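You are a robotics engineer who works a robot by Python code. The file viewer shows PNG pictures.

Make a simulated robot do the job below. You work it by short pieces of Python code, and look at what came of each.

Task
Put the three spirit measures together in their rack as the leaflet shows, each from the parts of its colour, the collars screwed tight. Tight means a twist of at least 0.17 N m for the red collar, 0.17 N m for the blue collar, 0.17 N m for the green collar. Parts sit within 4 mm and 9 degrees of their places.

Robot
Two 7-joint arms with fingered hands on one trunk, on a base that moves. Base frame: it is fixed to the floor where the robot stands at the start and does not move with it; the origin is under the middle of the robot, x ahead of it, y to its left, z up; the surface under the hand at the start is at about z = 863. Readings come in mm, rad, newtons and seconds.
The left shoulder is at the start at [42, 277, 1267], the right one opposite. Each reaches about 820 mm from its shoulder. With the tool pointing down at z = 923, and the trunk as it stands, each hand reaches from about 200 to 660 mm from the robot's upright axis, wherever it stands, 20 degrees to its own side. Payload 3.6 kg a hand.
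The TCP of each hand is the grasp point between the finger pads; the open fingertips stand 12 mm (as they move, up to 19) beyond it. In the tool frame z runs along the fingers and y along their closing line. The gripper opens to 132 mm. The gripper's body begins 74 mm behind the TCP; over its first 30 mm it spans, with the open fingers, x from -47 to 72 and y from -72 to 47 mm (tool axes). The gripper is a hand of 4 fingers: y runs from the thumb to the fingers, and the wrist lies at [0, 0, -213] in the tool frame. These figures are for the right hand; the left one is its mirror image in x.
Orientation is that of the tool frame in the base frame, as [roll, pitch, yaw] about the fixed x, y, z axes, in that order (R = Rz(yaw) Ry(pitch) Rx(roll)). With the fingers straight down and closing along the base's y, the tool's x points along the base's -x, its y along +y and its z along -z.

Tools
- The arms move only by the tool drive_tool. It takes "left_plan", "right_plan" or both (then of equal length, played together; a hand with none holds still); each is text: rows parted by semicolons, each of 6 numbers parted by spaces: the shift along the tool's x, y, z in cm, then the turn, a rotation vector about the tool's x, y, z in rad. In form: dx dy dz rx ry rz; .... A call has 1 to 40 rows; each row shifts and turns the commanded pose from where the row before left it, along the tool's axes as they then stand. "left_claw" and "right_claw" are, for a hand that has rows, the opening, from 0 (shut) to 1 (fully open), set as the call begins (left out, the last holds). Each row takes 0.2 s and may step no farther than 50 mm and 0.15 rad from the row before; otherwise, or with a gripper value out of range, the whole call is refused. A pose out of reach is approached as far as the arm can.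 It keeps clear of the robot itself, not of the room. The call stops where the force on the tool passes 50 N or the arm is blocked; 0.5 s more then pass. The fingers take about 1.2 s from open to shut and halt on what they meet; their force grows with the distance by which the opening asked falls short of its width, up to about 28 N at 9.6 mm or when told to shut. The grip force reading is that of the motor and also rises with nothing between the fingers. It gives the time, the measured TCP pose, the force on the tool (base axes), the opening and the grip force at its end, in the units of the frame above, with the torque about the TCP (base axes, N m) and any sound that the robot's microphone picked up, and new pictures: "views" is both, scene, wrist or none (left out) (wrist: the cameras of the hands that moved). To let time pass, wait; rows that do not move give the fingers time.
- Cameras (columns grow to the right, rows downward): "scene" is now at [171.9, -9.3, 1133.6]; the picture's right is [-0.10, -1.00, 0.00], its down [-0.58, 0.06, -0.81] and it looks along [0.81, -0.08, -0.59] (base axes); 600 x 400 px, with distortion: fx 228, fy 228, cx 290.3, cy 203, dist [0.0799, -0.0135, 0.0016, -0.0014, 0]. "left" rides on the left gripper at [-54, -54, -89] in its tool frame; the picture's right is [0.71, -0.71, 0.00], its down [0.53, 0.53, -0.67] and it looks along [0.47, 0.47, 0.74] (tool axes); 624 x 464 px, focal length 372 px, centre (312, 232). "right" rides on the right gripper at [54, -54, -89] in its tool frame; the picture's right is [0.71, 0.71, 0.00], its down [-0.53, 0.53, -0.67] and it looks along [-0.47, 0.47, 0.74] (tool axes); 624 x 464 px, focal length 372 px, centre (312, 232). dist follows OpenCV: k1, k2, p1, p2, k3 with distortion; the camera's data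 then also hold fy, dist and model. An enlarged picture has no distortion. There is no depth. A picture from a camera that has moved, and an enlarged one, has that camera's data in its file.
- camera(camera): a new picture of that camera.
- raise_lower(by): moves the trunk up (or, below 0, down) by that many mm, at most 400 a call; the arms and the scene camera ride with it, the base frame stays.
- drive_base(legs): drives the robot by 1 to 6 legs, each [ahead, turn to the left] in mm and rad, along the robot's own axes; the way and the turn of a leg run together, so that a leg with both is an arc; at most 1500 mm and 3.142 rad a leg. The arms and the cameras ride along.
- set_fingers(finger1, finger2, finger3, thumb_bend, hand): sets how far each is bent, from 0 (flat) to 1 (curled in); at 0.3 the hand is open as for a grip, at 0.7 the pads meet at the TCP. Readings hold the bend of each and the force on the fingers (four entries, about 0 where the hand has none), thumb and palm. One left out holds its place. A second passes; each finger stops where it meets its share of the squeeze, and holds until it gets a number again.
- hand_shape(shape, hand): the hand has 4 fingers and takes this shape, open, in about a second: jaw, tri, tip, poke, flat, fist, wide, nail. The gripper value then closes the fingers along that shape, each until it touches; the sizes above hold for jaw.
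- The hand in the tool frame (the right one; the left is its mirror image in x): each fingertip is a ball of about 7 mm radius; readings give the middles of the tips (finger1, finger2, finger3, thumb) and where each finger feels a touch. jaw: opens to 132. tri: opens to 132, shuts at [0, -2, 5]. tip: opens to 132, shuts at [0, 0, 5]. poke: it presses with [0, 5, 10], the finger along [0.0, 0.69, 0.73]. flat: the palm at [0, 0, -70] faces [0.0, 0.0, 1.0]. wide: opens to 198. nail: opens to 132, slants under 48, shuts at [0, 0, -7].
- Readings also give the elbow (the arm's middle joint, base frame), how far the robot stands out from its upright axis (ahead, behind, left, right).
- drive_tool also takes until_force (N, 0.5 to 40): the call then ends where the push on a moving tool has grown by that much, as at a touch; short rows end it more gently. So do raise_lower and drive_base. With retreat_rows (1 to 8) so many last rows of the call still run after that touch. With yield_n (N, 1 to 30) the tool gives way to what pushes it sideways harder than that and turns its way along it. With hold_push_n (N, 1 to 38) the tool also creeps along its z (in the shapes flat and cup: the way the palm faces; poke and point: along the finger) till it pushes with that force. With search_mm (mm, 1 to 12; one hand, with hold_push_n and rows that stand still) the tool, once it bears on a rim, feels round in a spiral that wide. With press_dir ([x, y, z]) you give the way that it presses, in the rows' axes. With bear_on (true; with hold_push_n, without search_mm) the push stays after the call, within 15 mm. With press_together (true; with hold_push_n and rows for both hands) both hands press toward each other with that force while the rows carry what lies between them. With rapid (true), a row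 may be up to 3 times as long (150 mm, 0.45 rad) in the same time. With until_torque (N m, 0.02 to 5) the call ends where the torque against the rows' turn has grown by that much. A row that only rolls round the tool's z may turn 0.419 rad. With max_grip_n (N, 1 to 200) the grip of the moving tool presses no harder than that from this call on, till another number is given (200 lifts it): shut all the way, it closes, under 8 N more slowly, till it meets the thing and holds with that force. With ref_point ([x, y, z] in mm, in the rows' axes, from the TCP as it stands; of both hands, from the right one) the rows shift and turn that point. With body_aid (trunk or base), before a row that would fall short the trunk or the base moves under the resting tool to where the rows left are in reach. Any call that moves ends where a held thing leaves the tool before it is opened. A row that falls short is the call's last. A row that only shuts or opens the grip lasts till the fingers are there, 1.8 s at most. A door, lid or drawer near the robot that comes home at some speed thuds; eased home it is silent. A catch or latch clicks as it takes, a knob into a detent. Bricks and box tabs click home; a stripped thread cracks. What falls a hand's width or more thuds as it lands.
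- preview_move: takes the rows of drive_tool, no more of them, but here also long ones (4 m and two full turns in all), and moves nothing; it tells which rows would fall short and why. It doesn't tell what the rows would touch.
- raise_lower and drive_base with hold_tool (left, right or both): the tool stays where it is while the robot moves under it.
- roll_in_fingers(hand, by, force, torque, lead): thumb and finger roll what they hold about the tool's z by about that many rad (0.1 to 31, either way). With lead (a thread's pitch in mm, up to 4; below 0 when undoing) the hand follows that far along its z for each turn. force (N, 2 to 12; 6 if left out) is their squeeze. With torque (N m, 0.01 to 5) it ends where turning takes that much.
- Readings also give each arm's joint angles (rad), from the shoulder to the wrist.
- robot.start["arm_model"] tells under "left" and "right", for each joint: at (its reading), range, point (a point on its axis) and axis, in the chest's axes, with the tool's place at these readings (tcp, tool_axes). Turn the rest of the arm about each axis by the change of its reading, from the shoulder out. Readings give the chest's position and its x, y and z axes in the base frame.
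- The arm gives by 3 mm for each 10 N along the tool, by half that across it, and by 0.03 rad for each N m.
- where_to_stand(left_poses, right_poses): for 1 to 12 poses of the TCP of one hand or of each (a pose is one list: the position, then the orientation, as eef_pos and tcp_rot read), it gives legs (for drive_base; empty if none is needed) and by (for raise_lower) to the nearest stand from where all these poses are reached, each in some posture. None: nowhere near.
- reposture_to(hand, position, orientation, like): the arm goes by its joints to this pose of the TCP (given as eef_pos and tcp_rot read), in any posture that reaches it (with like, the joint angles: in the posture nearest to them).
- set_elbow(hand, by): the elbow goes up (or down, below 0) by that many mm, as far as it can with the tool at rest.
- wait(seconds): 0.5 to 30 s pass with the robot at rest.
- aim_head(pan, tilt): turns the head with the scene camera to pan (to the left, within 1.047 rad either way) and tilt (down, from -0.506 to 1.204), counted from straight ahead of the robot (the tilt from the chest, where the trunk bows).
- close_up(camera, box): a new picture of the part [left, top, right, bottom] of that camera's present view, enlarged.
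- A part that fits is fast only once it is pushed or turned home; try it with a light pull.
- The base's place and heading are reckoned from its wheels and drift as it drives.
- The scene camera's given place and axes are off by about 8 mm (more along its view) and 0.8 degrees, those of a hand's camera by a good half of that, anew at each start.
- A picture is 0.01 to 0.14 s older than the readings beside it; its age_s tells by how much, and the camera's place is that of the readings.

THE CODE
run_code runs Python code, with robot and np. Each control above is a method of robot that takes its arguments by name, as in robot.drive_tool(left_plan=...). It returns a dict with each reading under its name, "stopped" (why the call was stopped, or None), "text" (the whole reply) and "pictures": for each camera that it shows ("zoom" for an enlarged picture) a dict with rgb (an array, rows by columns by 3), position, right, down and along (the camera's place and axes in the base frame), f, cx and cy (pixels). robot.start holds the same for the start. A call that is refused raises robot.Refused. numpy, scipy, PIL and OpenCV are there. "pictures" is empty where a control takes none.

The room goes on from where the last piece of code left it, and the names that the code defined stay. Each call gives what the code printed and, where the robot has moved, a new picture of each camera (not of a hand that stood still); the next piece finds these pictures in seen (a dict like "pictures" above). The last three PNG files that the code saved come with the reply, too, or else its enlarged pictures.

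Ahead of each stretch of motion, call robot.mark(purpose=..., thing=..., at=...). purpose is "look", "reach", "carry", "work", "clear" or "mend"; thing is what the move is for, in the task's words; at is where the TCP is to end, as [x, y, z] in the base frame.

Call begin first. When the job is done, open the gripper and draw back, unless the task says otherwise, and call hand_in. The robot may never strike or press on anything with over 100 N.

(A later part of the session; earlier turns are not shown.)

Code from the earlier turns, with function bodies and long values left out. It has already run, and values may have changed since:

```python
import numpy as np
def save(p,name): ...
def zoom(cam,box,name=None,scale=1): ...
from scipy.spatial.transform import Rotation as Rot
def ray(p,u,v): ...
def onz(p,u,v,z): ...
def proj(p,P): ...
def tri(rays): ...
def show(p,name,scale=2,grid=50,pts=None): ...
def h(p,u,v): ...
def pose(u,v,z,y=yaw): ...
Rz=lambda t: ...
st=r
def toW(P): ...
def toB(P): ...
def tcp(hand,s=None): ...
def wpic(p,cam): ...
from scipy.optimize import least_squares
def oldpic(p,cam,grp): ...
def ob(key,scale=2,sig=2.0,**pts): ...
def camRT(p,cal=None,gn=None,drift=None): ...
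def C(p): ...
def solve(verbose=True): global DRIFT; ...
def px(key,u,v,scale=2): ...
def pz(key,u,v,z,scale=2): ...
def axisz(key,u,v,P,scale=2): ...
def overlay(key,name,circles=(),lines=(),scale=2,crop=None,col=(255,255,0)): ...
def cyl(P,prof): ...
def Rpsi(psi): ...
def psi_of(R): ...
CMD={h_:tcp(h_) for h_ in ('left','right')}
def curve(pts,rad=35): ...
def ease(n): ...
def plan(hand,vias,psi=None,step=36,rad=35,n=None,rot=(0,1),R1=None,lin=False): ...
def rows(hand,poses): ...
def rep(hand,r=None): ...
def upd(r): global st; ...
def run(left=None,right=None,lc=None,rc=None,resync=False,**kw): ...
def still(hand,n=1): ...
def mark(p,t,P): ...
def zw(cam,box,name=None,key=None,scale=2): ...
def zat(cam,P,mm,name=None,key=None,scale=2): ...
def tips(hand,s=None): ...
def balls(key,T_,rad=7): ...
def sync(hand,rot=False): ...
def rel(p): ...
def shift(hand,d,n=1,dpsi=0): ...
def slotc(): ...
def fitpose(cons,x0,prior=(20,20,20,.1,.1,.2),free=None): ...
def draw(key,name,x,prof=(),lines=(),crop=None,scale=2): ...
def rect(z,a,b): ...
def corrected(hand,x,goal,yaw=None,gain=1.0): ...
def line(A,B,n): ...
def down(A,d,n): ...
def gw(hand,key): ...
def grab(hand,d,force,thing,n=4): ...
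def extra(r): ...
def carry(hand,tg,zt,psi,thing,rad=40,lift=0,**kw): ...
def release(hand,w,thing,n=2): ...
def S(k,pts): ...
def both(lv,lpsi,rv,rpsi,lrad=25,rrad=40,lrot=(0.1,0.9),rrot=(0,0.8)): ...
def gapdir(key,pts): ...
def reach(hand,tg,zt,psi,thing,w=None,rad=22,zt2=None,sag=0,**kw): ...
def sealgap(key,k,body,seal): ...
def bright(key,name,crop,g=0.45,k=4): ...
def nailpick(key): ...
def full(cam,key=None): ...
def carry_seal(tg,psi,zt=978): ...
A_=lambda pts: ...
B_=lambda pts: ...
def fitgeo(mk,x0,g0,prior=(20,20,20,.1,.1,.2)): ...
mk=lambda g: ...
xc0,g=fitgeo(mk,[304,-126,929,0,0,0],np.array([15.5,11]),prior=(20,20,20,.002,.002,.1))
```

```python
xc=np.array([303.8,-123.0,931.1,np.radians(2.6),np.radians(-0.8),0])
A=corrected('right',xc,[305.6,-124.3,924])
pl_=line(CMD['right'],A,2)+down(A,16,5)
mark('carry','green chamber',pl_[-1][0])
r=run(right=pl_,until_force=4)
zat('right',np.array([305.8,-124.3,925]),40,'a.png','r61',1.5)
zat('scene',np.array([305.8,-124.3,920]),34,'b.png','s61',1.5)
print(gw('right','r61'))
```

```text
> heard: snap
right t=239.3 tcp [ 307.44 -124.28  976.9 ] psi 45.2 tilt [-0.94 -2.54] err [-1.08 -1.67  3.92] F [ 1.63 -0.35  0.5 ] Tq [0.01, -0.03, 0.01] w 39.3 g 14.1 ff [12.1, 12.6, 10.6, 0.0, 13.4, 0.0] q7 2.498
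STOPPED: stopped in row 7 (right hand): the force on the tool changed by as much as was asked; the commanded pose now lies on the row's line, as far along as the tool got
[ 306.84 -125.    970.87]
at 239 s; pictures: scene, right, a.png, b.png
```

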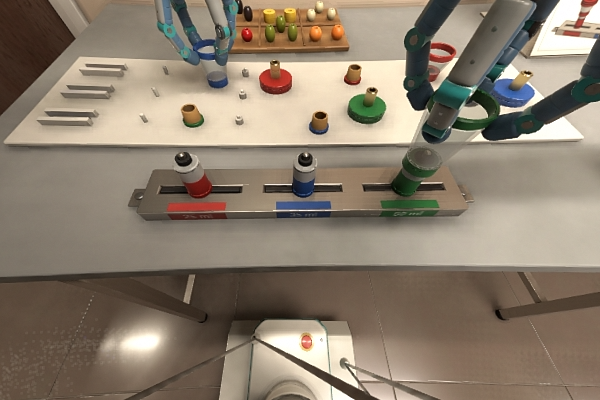

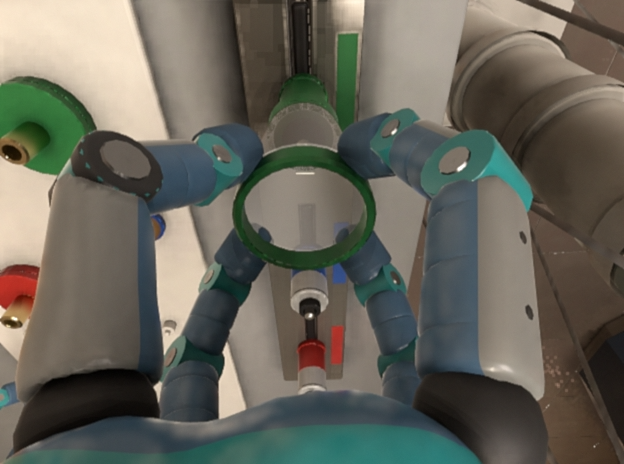

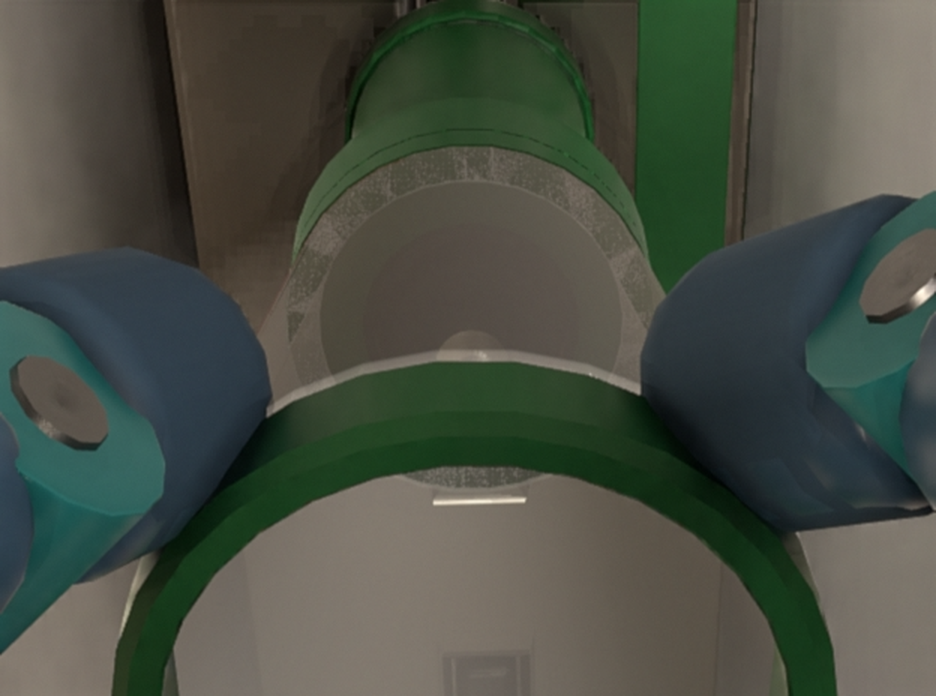

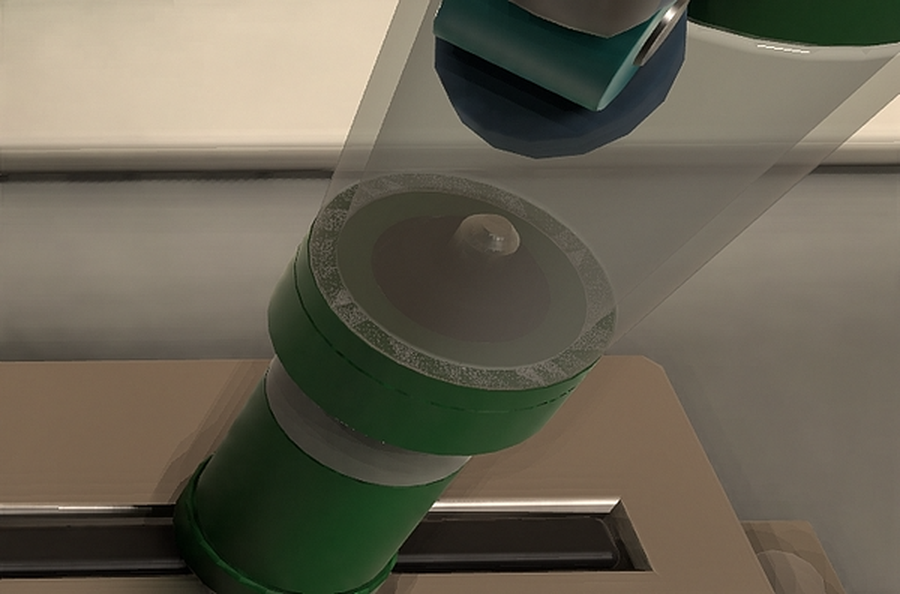

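```python
xc=fitpose([('r61','c',(10.8,15.9),S(1.5,[(470,146),(350,187),(590,187),(470,493)])),('r61','c',(0,15.9),S(1.5,[(375,125),(570,125)])),
 ('s61','c',(10.8,15.9),S(1.5,[(410,173),(310,250),(615,320),(520,390),(400,355),(540,215)])),('s61','c',(0,15.9),S(1.5,[(269,320),(330,400),(480,454),(550,432)]))],[305.6,-124.3,911,0,0,0])
print(r['text'][:600])
```

```text
pose [ 306.06 -124.19  911.38] deg [ 1.64  1.68 13.05] res mm [ 0.07 -0.57  0.8  -0.05  0.08  1.12  0.65  0.81 -0.66 -0.07 -0.14 -0.1   0.55 -0.86 -0.4   0.28]
time_s: 239.3
left_eef_pos: [795.6, 61.5, 920.2]
left_tcp_rot: [3.141, -0.002, 1.995]
left_ft_force: [-0.1, -0.6, 0.2]
left_wrist_torque: [-0.03, 0.02, 0.03]
left_width: 40.4
left_gripper_force: 14.4
left_shape: jaw
left_bend: [0.58, 0.58, 0.59, 0.58]
left_finger forces: [13.8, 12.3, 12.0, 0.0, 12.0, 0.0]
left_fingertips: [[-26.7, -0.6, 5.6], [1.3, 27.4, 4.8], [25.1, -0.1, 4.9], [0.0, -25.9, 5.4]]
left_touch: [[-23.1, 0.4, 4.9], [-0.8, 22.8, 5.2], [21.4, -0.1, 4.5], [-0.8, -22.4, 4.5]]
left_joint angles: [1.314, 0.532, -1.389, 1.258, -1.689, 1.353, -1.367]
left_elbow: [704.1, 330.4, 1198.1]
ri
at 239 s; pictures: none, as the robot has not moved
```

```python
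r=release('right',64,'green chamber')
sync('right',rot=True); sync('left')
Pl=CMD['left'][0]; Pr=CMD['right'][0]
a,b=both([[Pl[0],Pl[1],1000],[303.5,-8.5,1000],[303.5,-8.5,981]],-45,[[Pr[0],Pr[1],1012],[541.5,-223.9,985],[541.5,-223.9,928]],45,lrad=45,rrad=22,rrot=(0.2,0.8))
print(np.array([p[0] for p in b]))
mark('carry','blue chamber',a[-1][0])
r=run(left=a,right=b)
zat('left',np.array([303.5,-8.5,935]),40,'a.png','l62',2)
zat('scene',np.array([303.5,-8.5,930]),34,'b.png','s62',2)
zat('right',np.array([541.5,-223.9,900]),42,'c.png','r62',1.5)
print(gw('left','l62'),gw('right','r62'))
```

```text
right t=241.0 tcp [ 307.53 -124.24  977.  ] psi 45.2 tilt [-0.94 -2.54] err [0.09 0.04 0.1 ] F [ 0.29 -0.21 -0.2 ] Tq [0.0, -0.04, 0.0] w 63.8 g 0.1 ff [0.1, 0.0, 0.0, 0.0, 0.0, 0.1] q7 2.498
12 every row is in reach min gap 249
[[ 307.53 -124.24  988.07]
 [ 313.72 -126.88 1007.79]
 [ 343.87 -139.72 1007.81]
 [ 374.26 -152.66 1004.3 ]
 [ 404.64 -165.61 1000.79]
 [ 435.03 -178.55  997.29]
 [ 465.41 -191.49  993.78]
 [ 495.79 -204.43  990.27]
 [ 526.12 -217.35  986.38]
 [ 541.5  -223.9   961.21]
 [ 541.5  -223.9   939.07]
 [ 541.5  -223.9   928.  ]]
left t=244.0 tcp [300.94  -8.58 977.7 ] psi -45.0 tilt [0.02 0.19] err [-2.56 -0.08 -3.3 ] F [ 0.07 -0.19 -0.4 ] Tq [0.04, 0.0, 0.03] w 40.4 g 14.1 ff [14.0, 12.4, 11.2, 0.1, 12.3, 0.0] q7 -0.501
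right t=244.0 tcp [ 538.77 -224.34  932.  ] psi 45.0 tilt [-0.1  -0.23] err [-2.73 -0.44  4.  ] F [ 0.76 -0.03  0.2 ] Tq [0.02, -0.01, -0.02] w 63.8 g 0.0 ff [0.0, 0.0, 0.1, 0.1, 0.0, 0.0] q7 1.588
[302.45  -8.62 970.82] [ 537.18 -225.01  925.26]
at 244 s; pictures: scene, right, left, a.png, b.png, c.png
```

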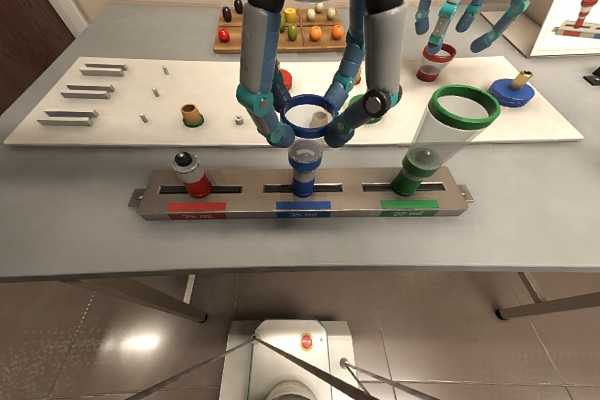

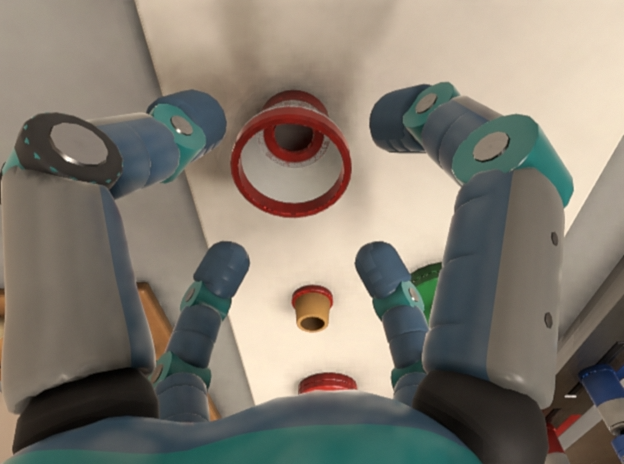

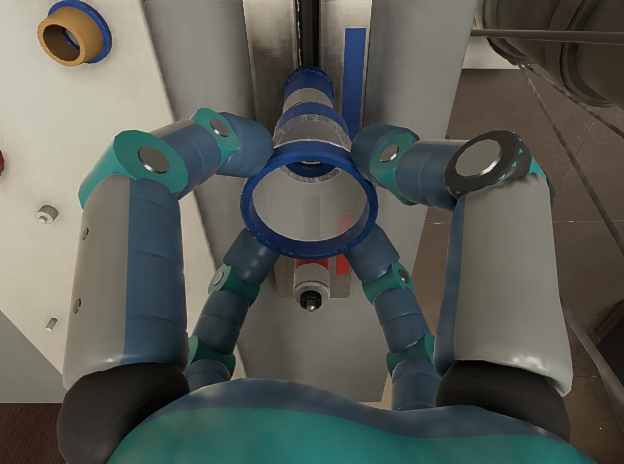

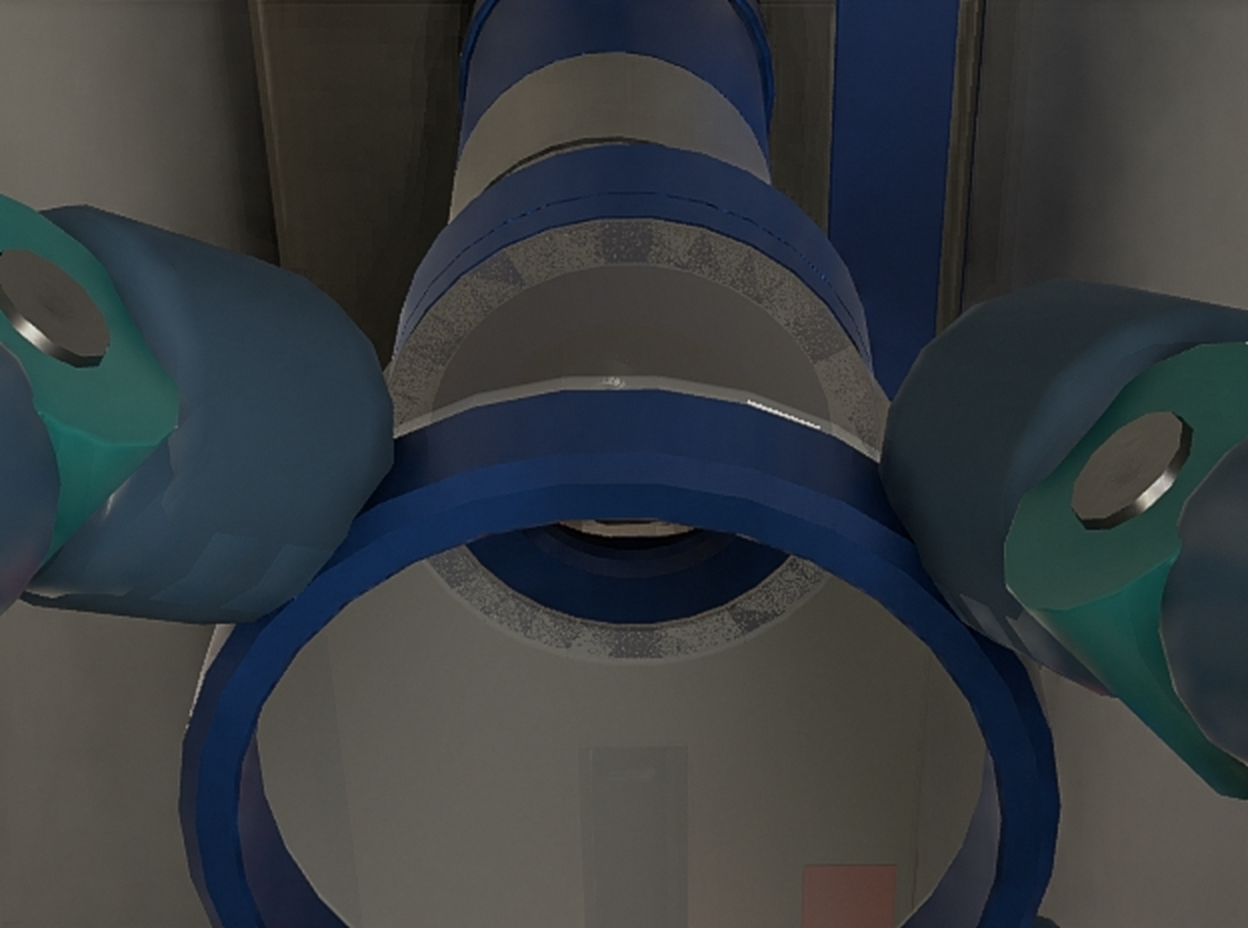

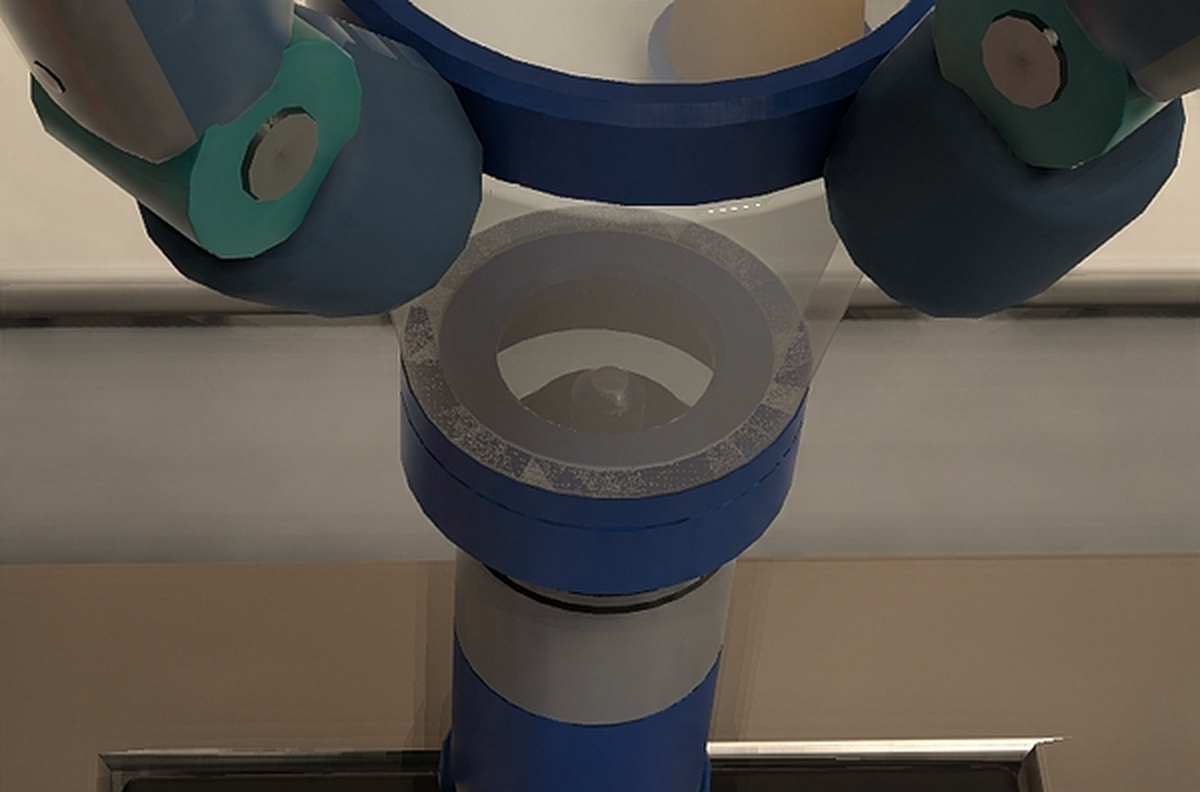

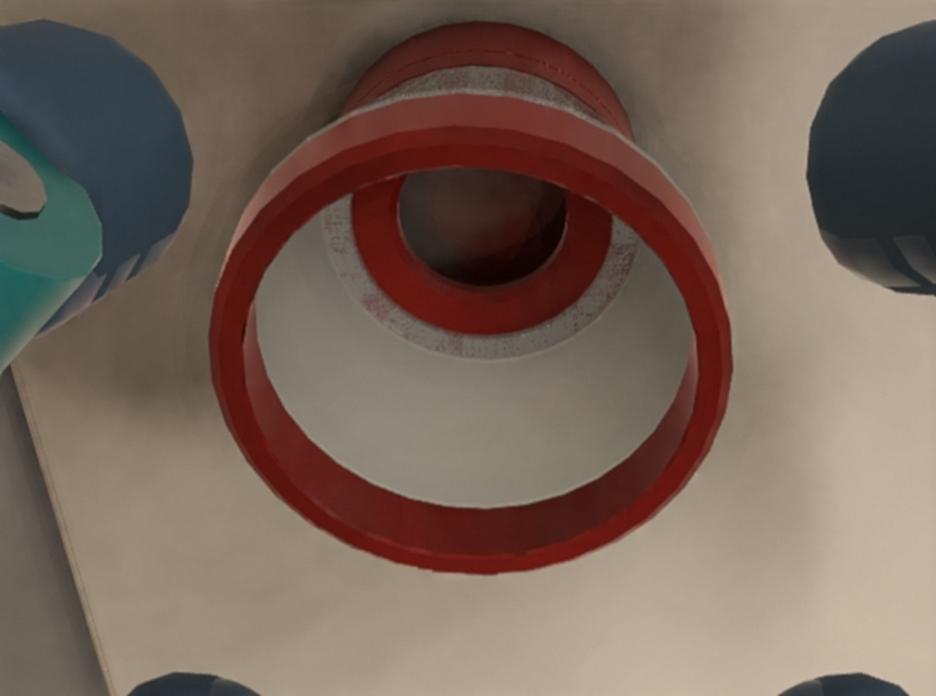

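```python
xc,g=fitgeo(lambda g:[('l62','c',(0,15.9),[(630,143),(520,172),(740,168)]),('l62','c',(10.8,15.9),[(630,217),(490,260),(770,258),(640,662),(500,625)]),
  ('s62','c',(10.8,15.9),[(610,207),(402,340),(811,360),(615,497),(480,463),(740,465)]),('s62','c',(0,15.9),[(420,505),(500,572),(600,595),(700,572),(778,510)]),
  ('l62','c',(g[0]-1,22.4),[(630,453),(180,800),(1060,810)]),('s62','c',(g[0]-1,22.4),[(680,128),(520,100)]),('s62','c',(g[0]-7.3,22.4),[(670,205),(500,182),(810,182)])],[302.5,-8.5,923,0,0,0],np.array([52.]))
xt=fitpose([('l62','c',(-1.5,12),[(610,139),(520,163)]),('l62','c',(-16.7,12),[(615,52),(510,90),(720,92)]),
  ('s62','c',(-1.5,12),[(500,578),(600,610),(690,587)]),('s62','c',(-16.7,12),[(456,640),(520,705),(595,725),(680,700)]),('s62','p',(0,0,11.6),[(610,378)])],[303.5,-8.5,919,0,0,0],prior=(20,20,20,.02,.02,.1))
xr=fitpose([('r62','c',(-1,22.5),S(1.5,[(209,350),(733,360),(470,574),(470,127)])),('r62','c',(-7.3,22.5),S(1.5,[(470,95)]))],[541.5,-223.9,905.6,0,0,0],prior=(20,20,2,.005,.005,.1))
print(xr[:3]-gw('right','r62'))
```

```text
pose [303.26  -8.8  924.16] deg [0.58 0.25] geo [52.25] res [ 0.34 -0.03  0.4   0.19 -0.27  0.21 -0.27 -0.56  0.03  0.34 -0.26 -0.32  0.07 -0.52  0.18  0.06 -0.03 -0.52 -0.33  0.29 -0.25  0.17  0.09 -0.18 -0.16  0.35
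 -0.36]
pose [305.15  -9.54 917.1 ] deg [-0.48  1.8   0.66] res mm [ 0.34 -0.1   0.27 -0.07  0.3   0.34  0.25 -0.02  0.37 -0.16 -0.03 -0.26  0.06  0.6 ]
pose [ 540.78 -224.51  906.55] deg [-0.05 -0.   -0.48] res mm [ 0.1   0.1  -0.09  0.03 -0.11]
[  3.6    0.5  -18.71]
at 244 s; pictures: none, as the robot has not moved
```

```python
A=shift('left',[1.5,0,-1.5])[0]
pl_=[A]+down(A,17,5)
mark('carry','blue chamber',pl_[-1][0])
r=run(left=pl_,until_force=5)
zat('scene',np.array([303.5,-8.5,920]),34,'b.png','s63',1.5)
print(gw('left',[full('left','l63'),'l63'][1]))
```

```text
> heard: snap
left t=245.9 tcp [306.34  -9.85 963.8 ] psi -45.0 tilt [-0.06  0.1 ] err [ 1.34 -1.35  1.3 ] F [ 0.05 -1.26  0.5 ] Tq [0.05, 0.05, -0.02] w 40.4 g 13.9 ff [14.1, 12.9, 11.0, 0.0, 12.7, 0.0] q7 -0.518
STOPPED: stopped in row 6 (left hand): the force on the tool changed by as much as was asked; the commanded pose now lies on the row's line, as far along as the tool got
[305.09  -8.59 959.18]
at 246 s; pictures: scene, left, b.png
```

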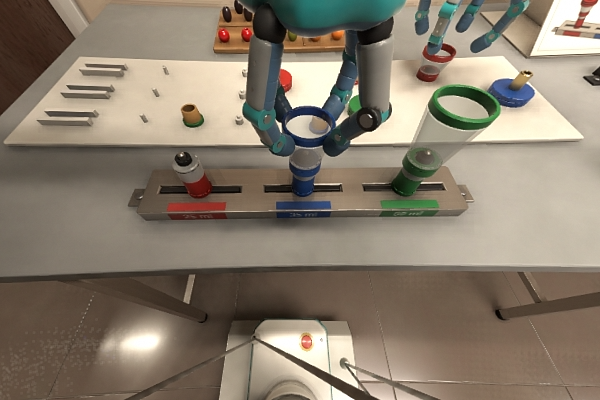

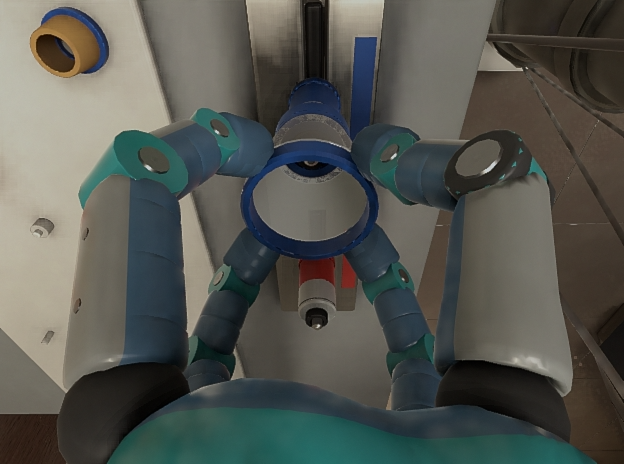

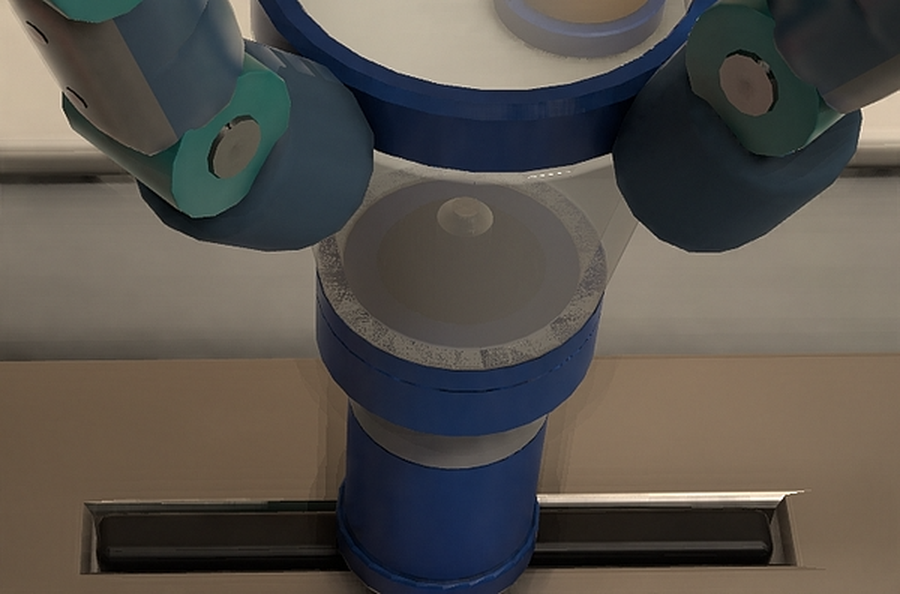

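```python
b=shift('right',[3.6,0.5,-20.8],3)
mark('reach','red chamber',b[-1][0])
r=run(left=still('left',3),right=b,lc=70)
sync('left'); Pl=CMD['left'][0]
a=plan('left',[[Pl[0],Pl[1],1000],[521.3,28.4,975],[521.3,28.4,912]],psi=45,rad=25,rot=(0.12,0.88))
pv=robot.preview_move(left_plan=rows('left',a))['text']; print(len(a),pv)
assert 'every row is in reach' in pv
mark('reach','red collar',a[-1][0])
r=run(left=a,right=still('right',len(a)),rc=0,max_grip_n=14)
zat('left',np.array([521.3,28.4,885]),48,'a.png','l64',2)
zat('right',np.array([541.5,-223.9,895]),46,'b.png','r64',1.5)
print(gw('left','l64'),gw('right','r64'))
```

```text
left t=247.0 tcp [306.98  -9.28 963.  ] psi -45.0 tilt [-0.06  0.1 ] err [ 0.64  0.56 -0.8 ] F [-1.57 -0.38 -0.5 ] Tq [-0.01, 0.01, -0.01] w 68.5 g 0.1 ff [0.1, 0.1, 0.1, 0.1, 0.1, 0.1] q7 -0.52
right t=247.0 tcp [ 542.82 -223.76  910.8 ] psi 45.0 tilt [-0.1  -0.23] err [-2.28 -0.36  3.6 ] F [ 0.22 -0.02  0.9 ] Tq [0.01, -0.02, 0.0] w 63.8 g 0.0 ff [0.0, 0.0, 0.0, 0.0, 0.0, 0.0] q7 1.566
17 every row is in reach
left fingertips at the last pose, as now bent (base frame): [[798.0, -9.0, 910.0], [744.0, 12.0, 910.0], [724.0, -43.0, 910.0], [778.0, -63.0, 910.0]]
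left t=250.8 tcp [520.82  27.21 915.5 ] psi 45.1 tilt [-0.02  0.27] err [-0.48 -1.19  3.5 ] F [-0.28 -0.11  0.8 ] Tq [0.0, 0.01, -0.01] w 69.7 g 0.0 ff [0.0, 0.0, 0.0, 0.0, 0.1, 0.0] q7 0.239
right t=250.8 tcp [ 542.92 -223.73  910.7 ] psi 45.0 tilt [-0.1  -0.23] err [-2.18 -0.33  3.5 ] F [ 0.12 -0.6   0.2 ] Tq [0.01, 0.0, 0.0] w 39.5 g 10.0 ff [9.7, 9.1, 10.1, 0.1, 9.3, 0.0] q7 1.567
[517.63  27.05 909.48] [ 541.56 -223.6   905.03]
at 251 s; pictures: scene, right, left, a.png, b.png
```

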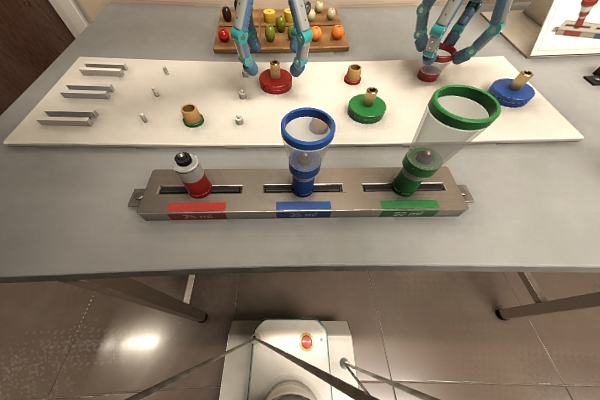

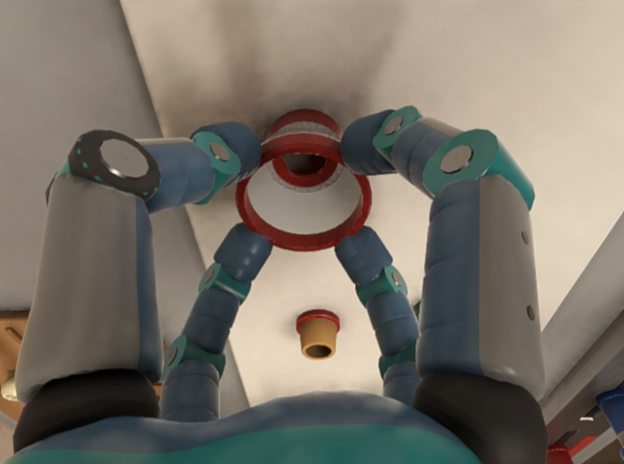

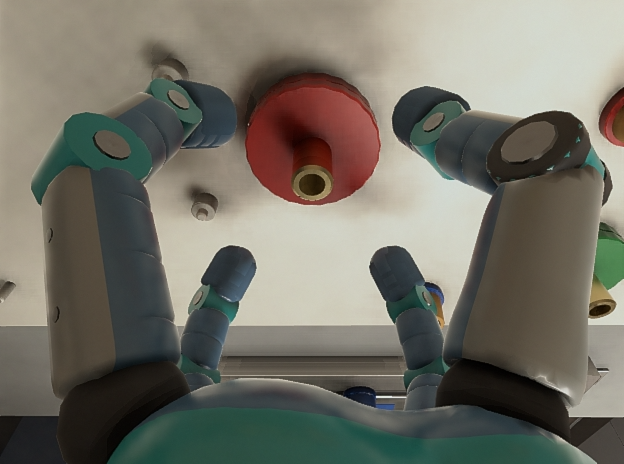

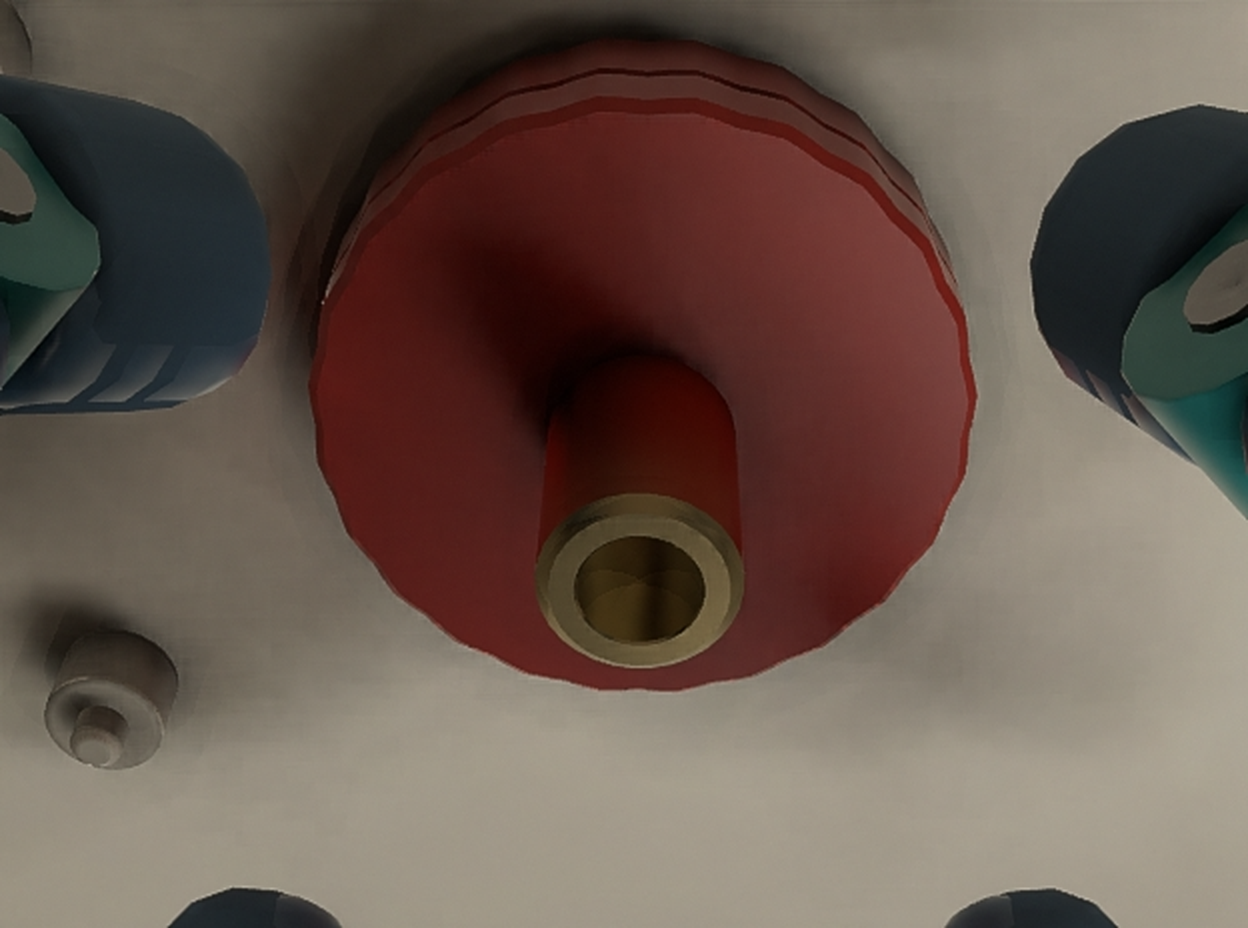

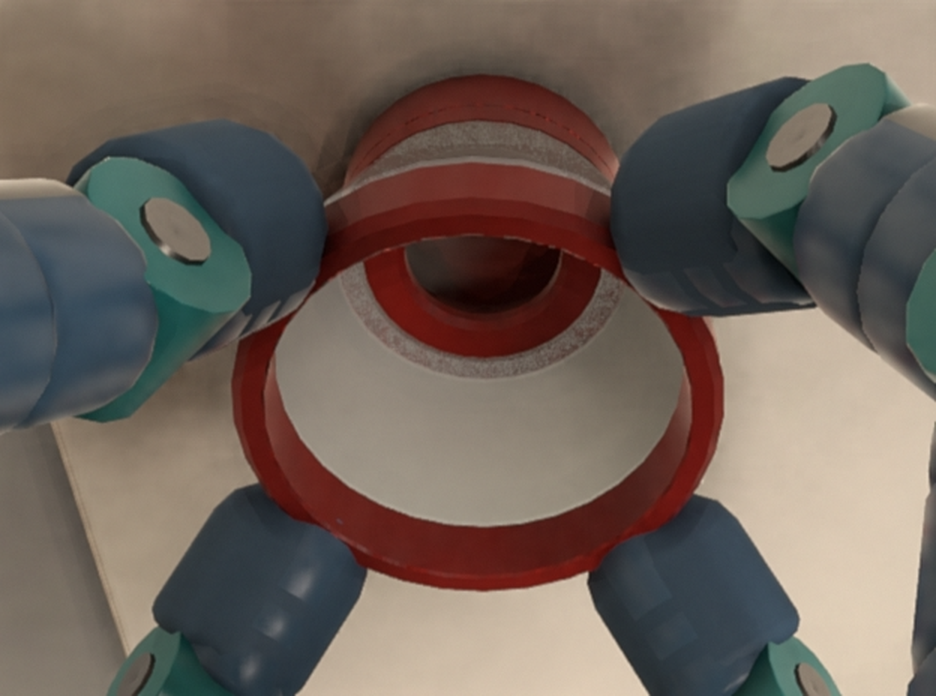

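```python
print(st['right_touch'],st['right_fingertips'])
xr=fitpose([('r64','c',(-1,22.5),S(1.5,[(232,400),(724,400),(480,590),(480,204)])),('r64','c',(-7.3,22.5),S(1.5,[(480,163)]))],[541.5,-223.9,905.6,0,0,0],prior=(20,20,2,.005,.005,.1))
xk,g=fitgeo(lambda g:[('l64','c',(12,g[0]),[(310,390),(977,395),(640,690),(645,98)]),('l64','c',(0,g[0]),[(645,40)]),('l64','c',(g[1],4.4),[(575,590),(706,590),(640,536),(640,642)]),('l64','c',(g[1]-1,7),[(535,580),(745,580),(640,493)])],[521.3,28.4,866.4,0,0,0],np.array([27,35.2]),prior=(20,20,.5,.003,.003,.1))
print(xk[:3]-gw('left','l64'))
full('left','l64f')
print(pz('l64f',201,213,879,1),pz('l64f',168,73,873,1)); print(tips('left'))
```

```text
[[22.9, 0.0, 5.2], [-1.1, 23.0, 4.5], [-20.0, -0.4, 4.8], [1.2, -21.8, 5.1]] [[27.1, -0.1, 5.2], [0.1, 27.3, 4.8], [-25.3, 0.2, 4.8], [-0.8, -26.0, 5.2]]
pose [ 540.29 -223.2   906.61] deg [-0.19 -0.   -0.37] res mm [ 0.13  0.13 -0.17 -0.27  0.14]
pose [520.91  27.02 867.09] deg [-0.02  0.04] geo [26.23 34.51] res [ 0.15  0.23 -0.1  -0.13 -0.16  0.26  0.28  0.04  0.13  0.58  0.49  0.26]
[  3.28  -0.02 -42.39]
[489.68  76.93 879.  ] [548.5   78.62 873.  ]
[[549.49  56.4  910.32]
 [491.15  56.82 911.05]
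 [492.14  -1.08 909.98]
 [549.98  -2.15 909.85]]
at 251 s; pictures: none, as the robot has not moved
```

```python
a=shift('left',[3.0,0,-31.5],3)
mark('reach','red collar',a[-1][0])
r=run(left=a,lc=64)
print(gw('left',[full('left','l65'),'l65'][1]))
zat('scene',np.array([521.3,28.4,885]),60,'b.png','s65',1.5)
```

```text
left t=251.9 tcp [524.16  27.41 882.4 ] psi 45.0 tilt [-0.02  0.27] err [-0.14 -0.99  1.9 ] F [-0.39  0.17 -0.7 ] Tq [0.02, -0.01, -0.02] w 62.6 g 0.0 ff [0.0, 0.0, 0.1, 0.0, 0.0, 0.0] q7 0.178
[522.59  27.1  878.56]
at 252 s; pictures: scene, left, b.png
```

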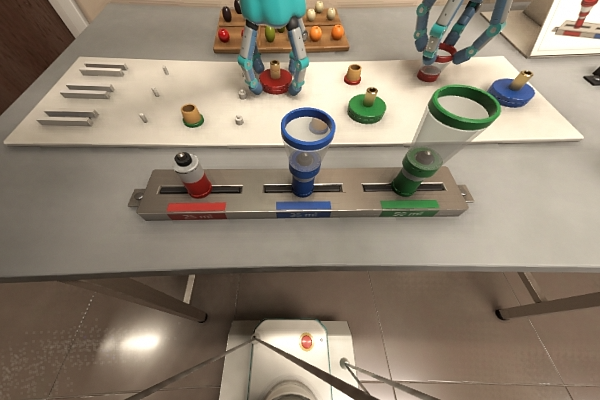

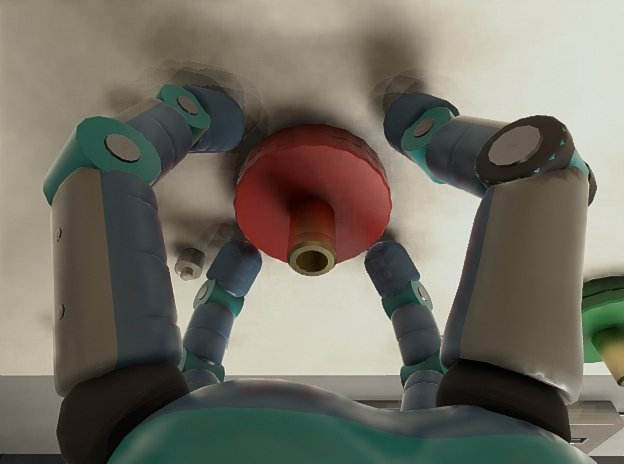

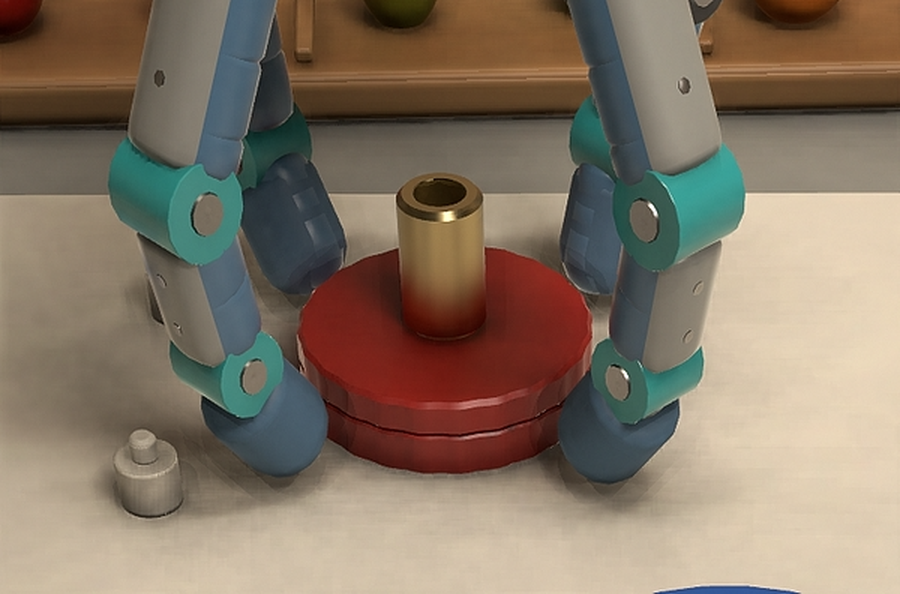

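```python
r=grab('left',[-1.4,0,-2.0],8,'red collar',n=4)
print(st['left_touch'])
zat('left',np.array([521.3,28.4,885]),48,'a.png','l66',1.5)
print(gw('left','l66'))
```

```text
left t=253.1 tcp [523.93  28.6  879.7 ] psi 45.1 tilt [0.02 0.31] err [1.03 0.2  1.2 ] F [-1.18  0.3  -0.1 ] Tq [0.04, -0.01, 0.03] w 47.7 g 8.2 ff [6.9, 7.3, 7.1, 0.0, 7.5, 0.0] q7 0.178
[[-30.2, 0.5, 5.2], [0.4, 30.7, 4.4], [29.8, 0.4, 4.7], [-0.2, -30.5, 4.4]]
[[-24.8, -0.1, 4.4], [1.1, 27.1, 5.1], [25.3, 0.5, 4.7], [-0.6, -25.9, 6.2]]
[522.93  26.03 876.28]
at 253 s; pictures: scene, left, a.png
```

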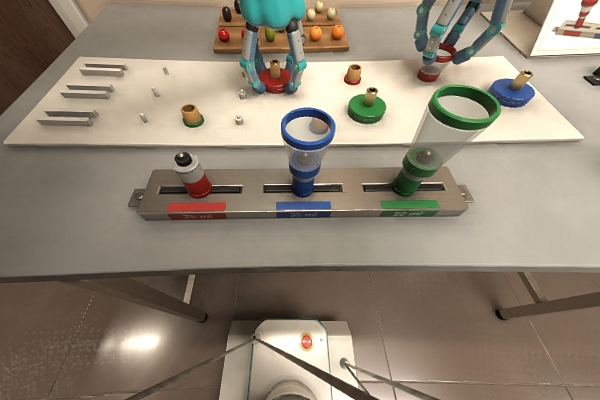

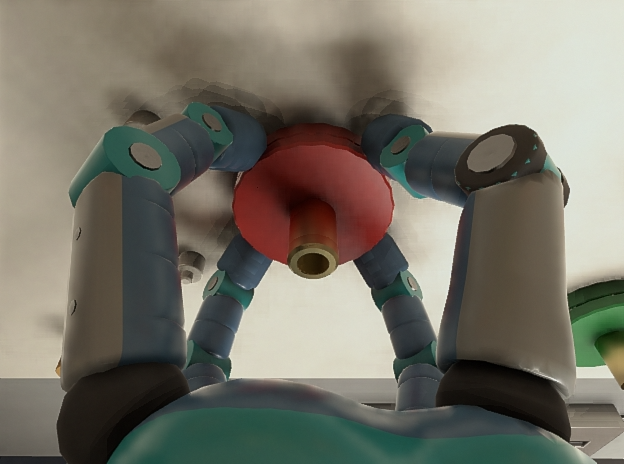

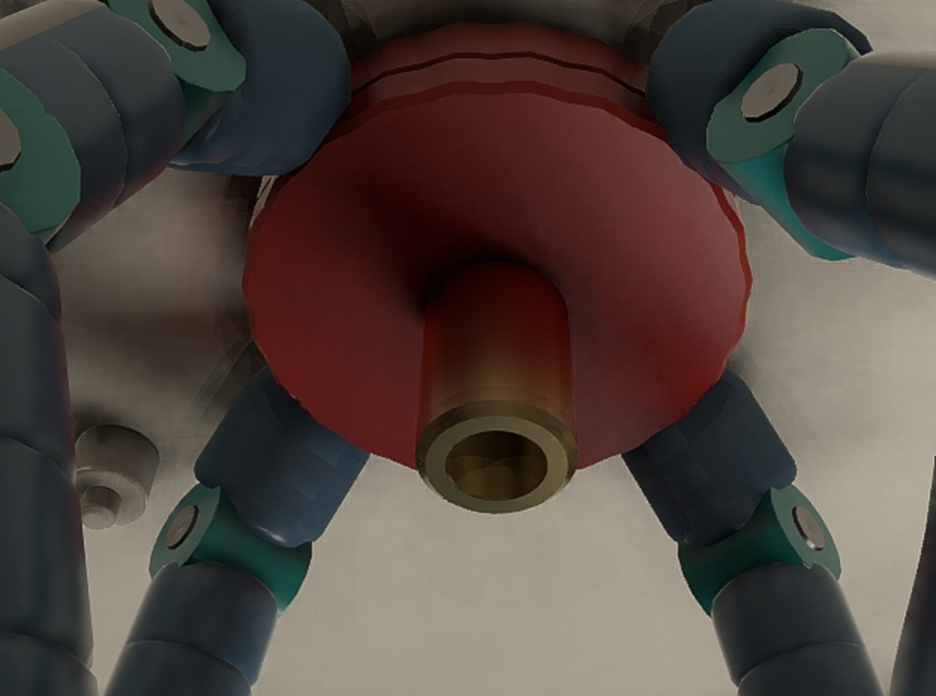

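```python
sync('left'); sync('right')
Pl=CMD['left'][0]; Pr=CMD['right'][0]
a,b=both([[Pl[0],Pl[1],950],[420,290,985]],135,[[Pr[0],Pr[1],990],[390,50,1003],[301.8,106.6,995],[301.8,106.6,971]],45,lrad=35,rrad=45,lrot=(0.12,1.0))
mark('carry','red chamber',b[-1][0])
r=run(left=a,right=b)
zat('right',np.array([301.8,106.6,935]),40,'a.png','r67',2)
zat('scene',np.array([301.8,106.6,935]),42,'b.png','s67',2)
print(gw('right','r67'))
```

```text
16 every row is in reach min gap 179
left t=256.8 tcp [418.88 290.47 985.3 ] psi 135.2 tilt [0.06 0.06] err [-1.12  0.47  0.3 ] F [ 0.13 -0.06 -0.5 ] Tq [-0.02, 0.03, -0.02] w 46.0 g 8.2 ff [6.5, 6.4, 6.5, 0.1, 6.3, 0.1] q7 1.805
right t=256.8 tcp [304.22 108.15 969.6 ] psi 45.0 tilt [-0.02 -0.31] err [ 2.42  1.55 -1.4 ] F [-0.04  0.95 -0.6 ] Tq [-0.02, 0.02, 0.03] w 39.4 g 9.7 ff [8.5, 9.8, 9.5, 0.0, 9.8, 0.1] q7 2.555
[304.15 109.14 964.68]
at 257 s; pictures: scene, right, left, a.png, b.png
```

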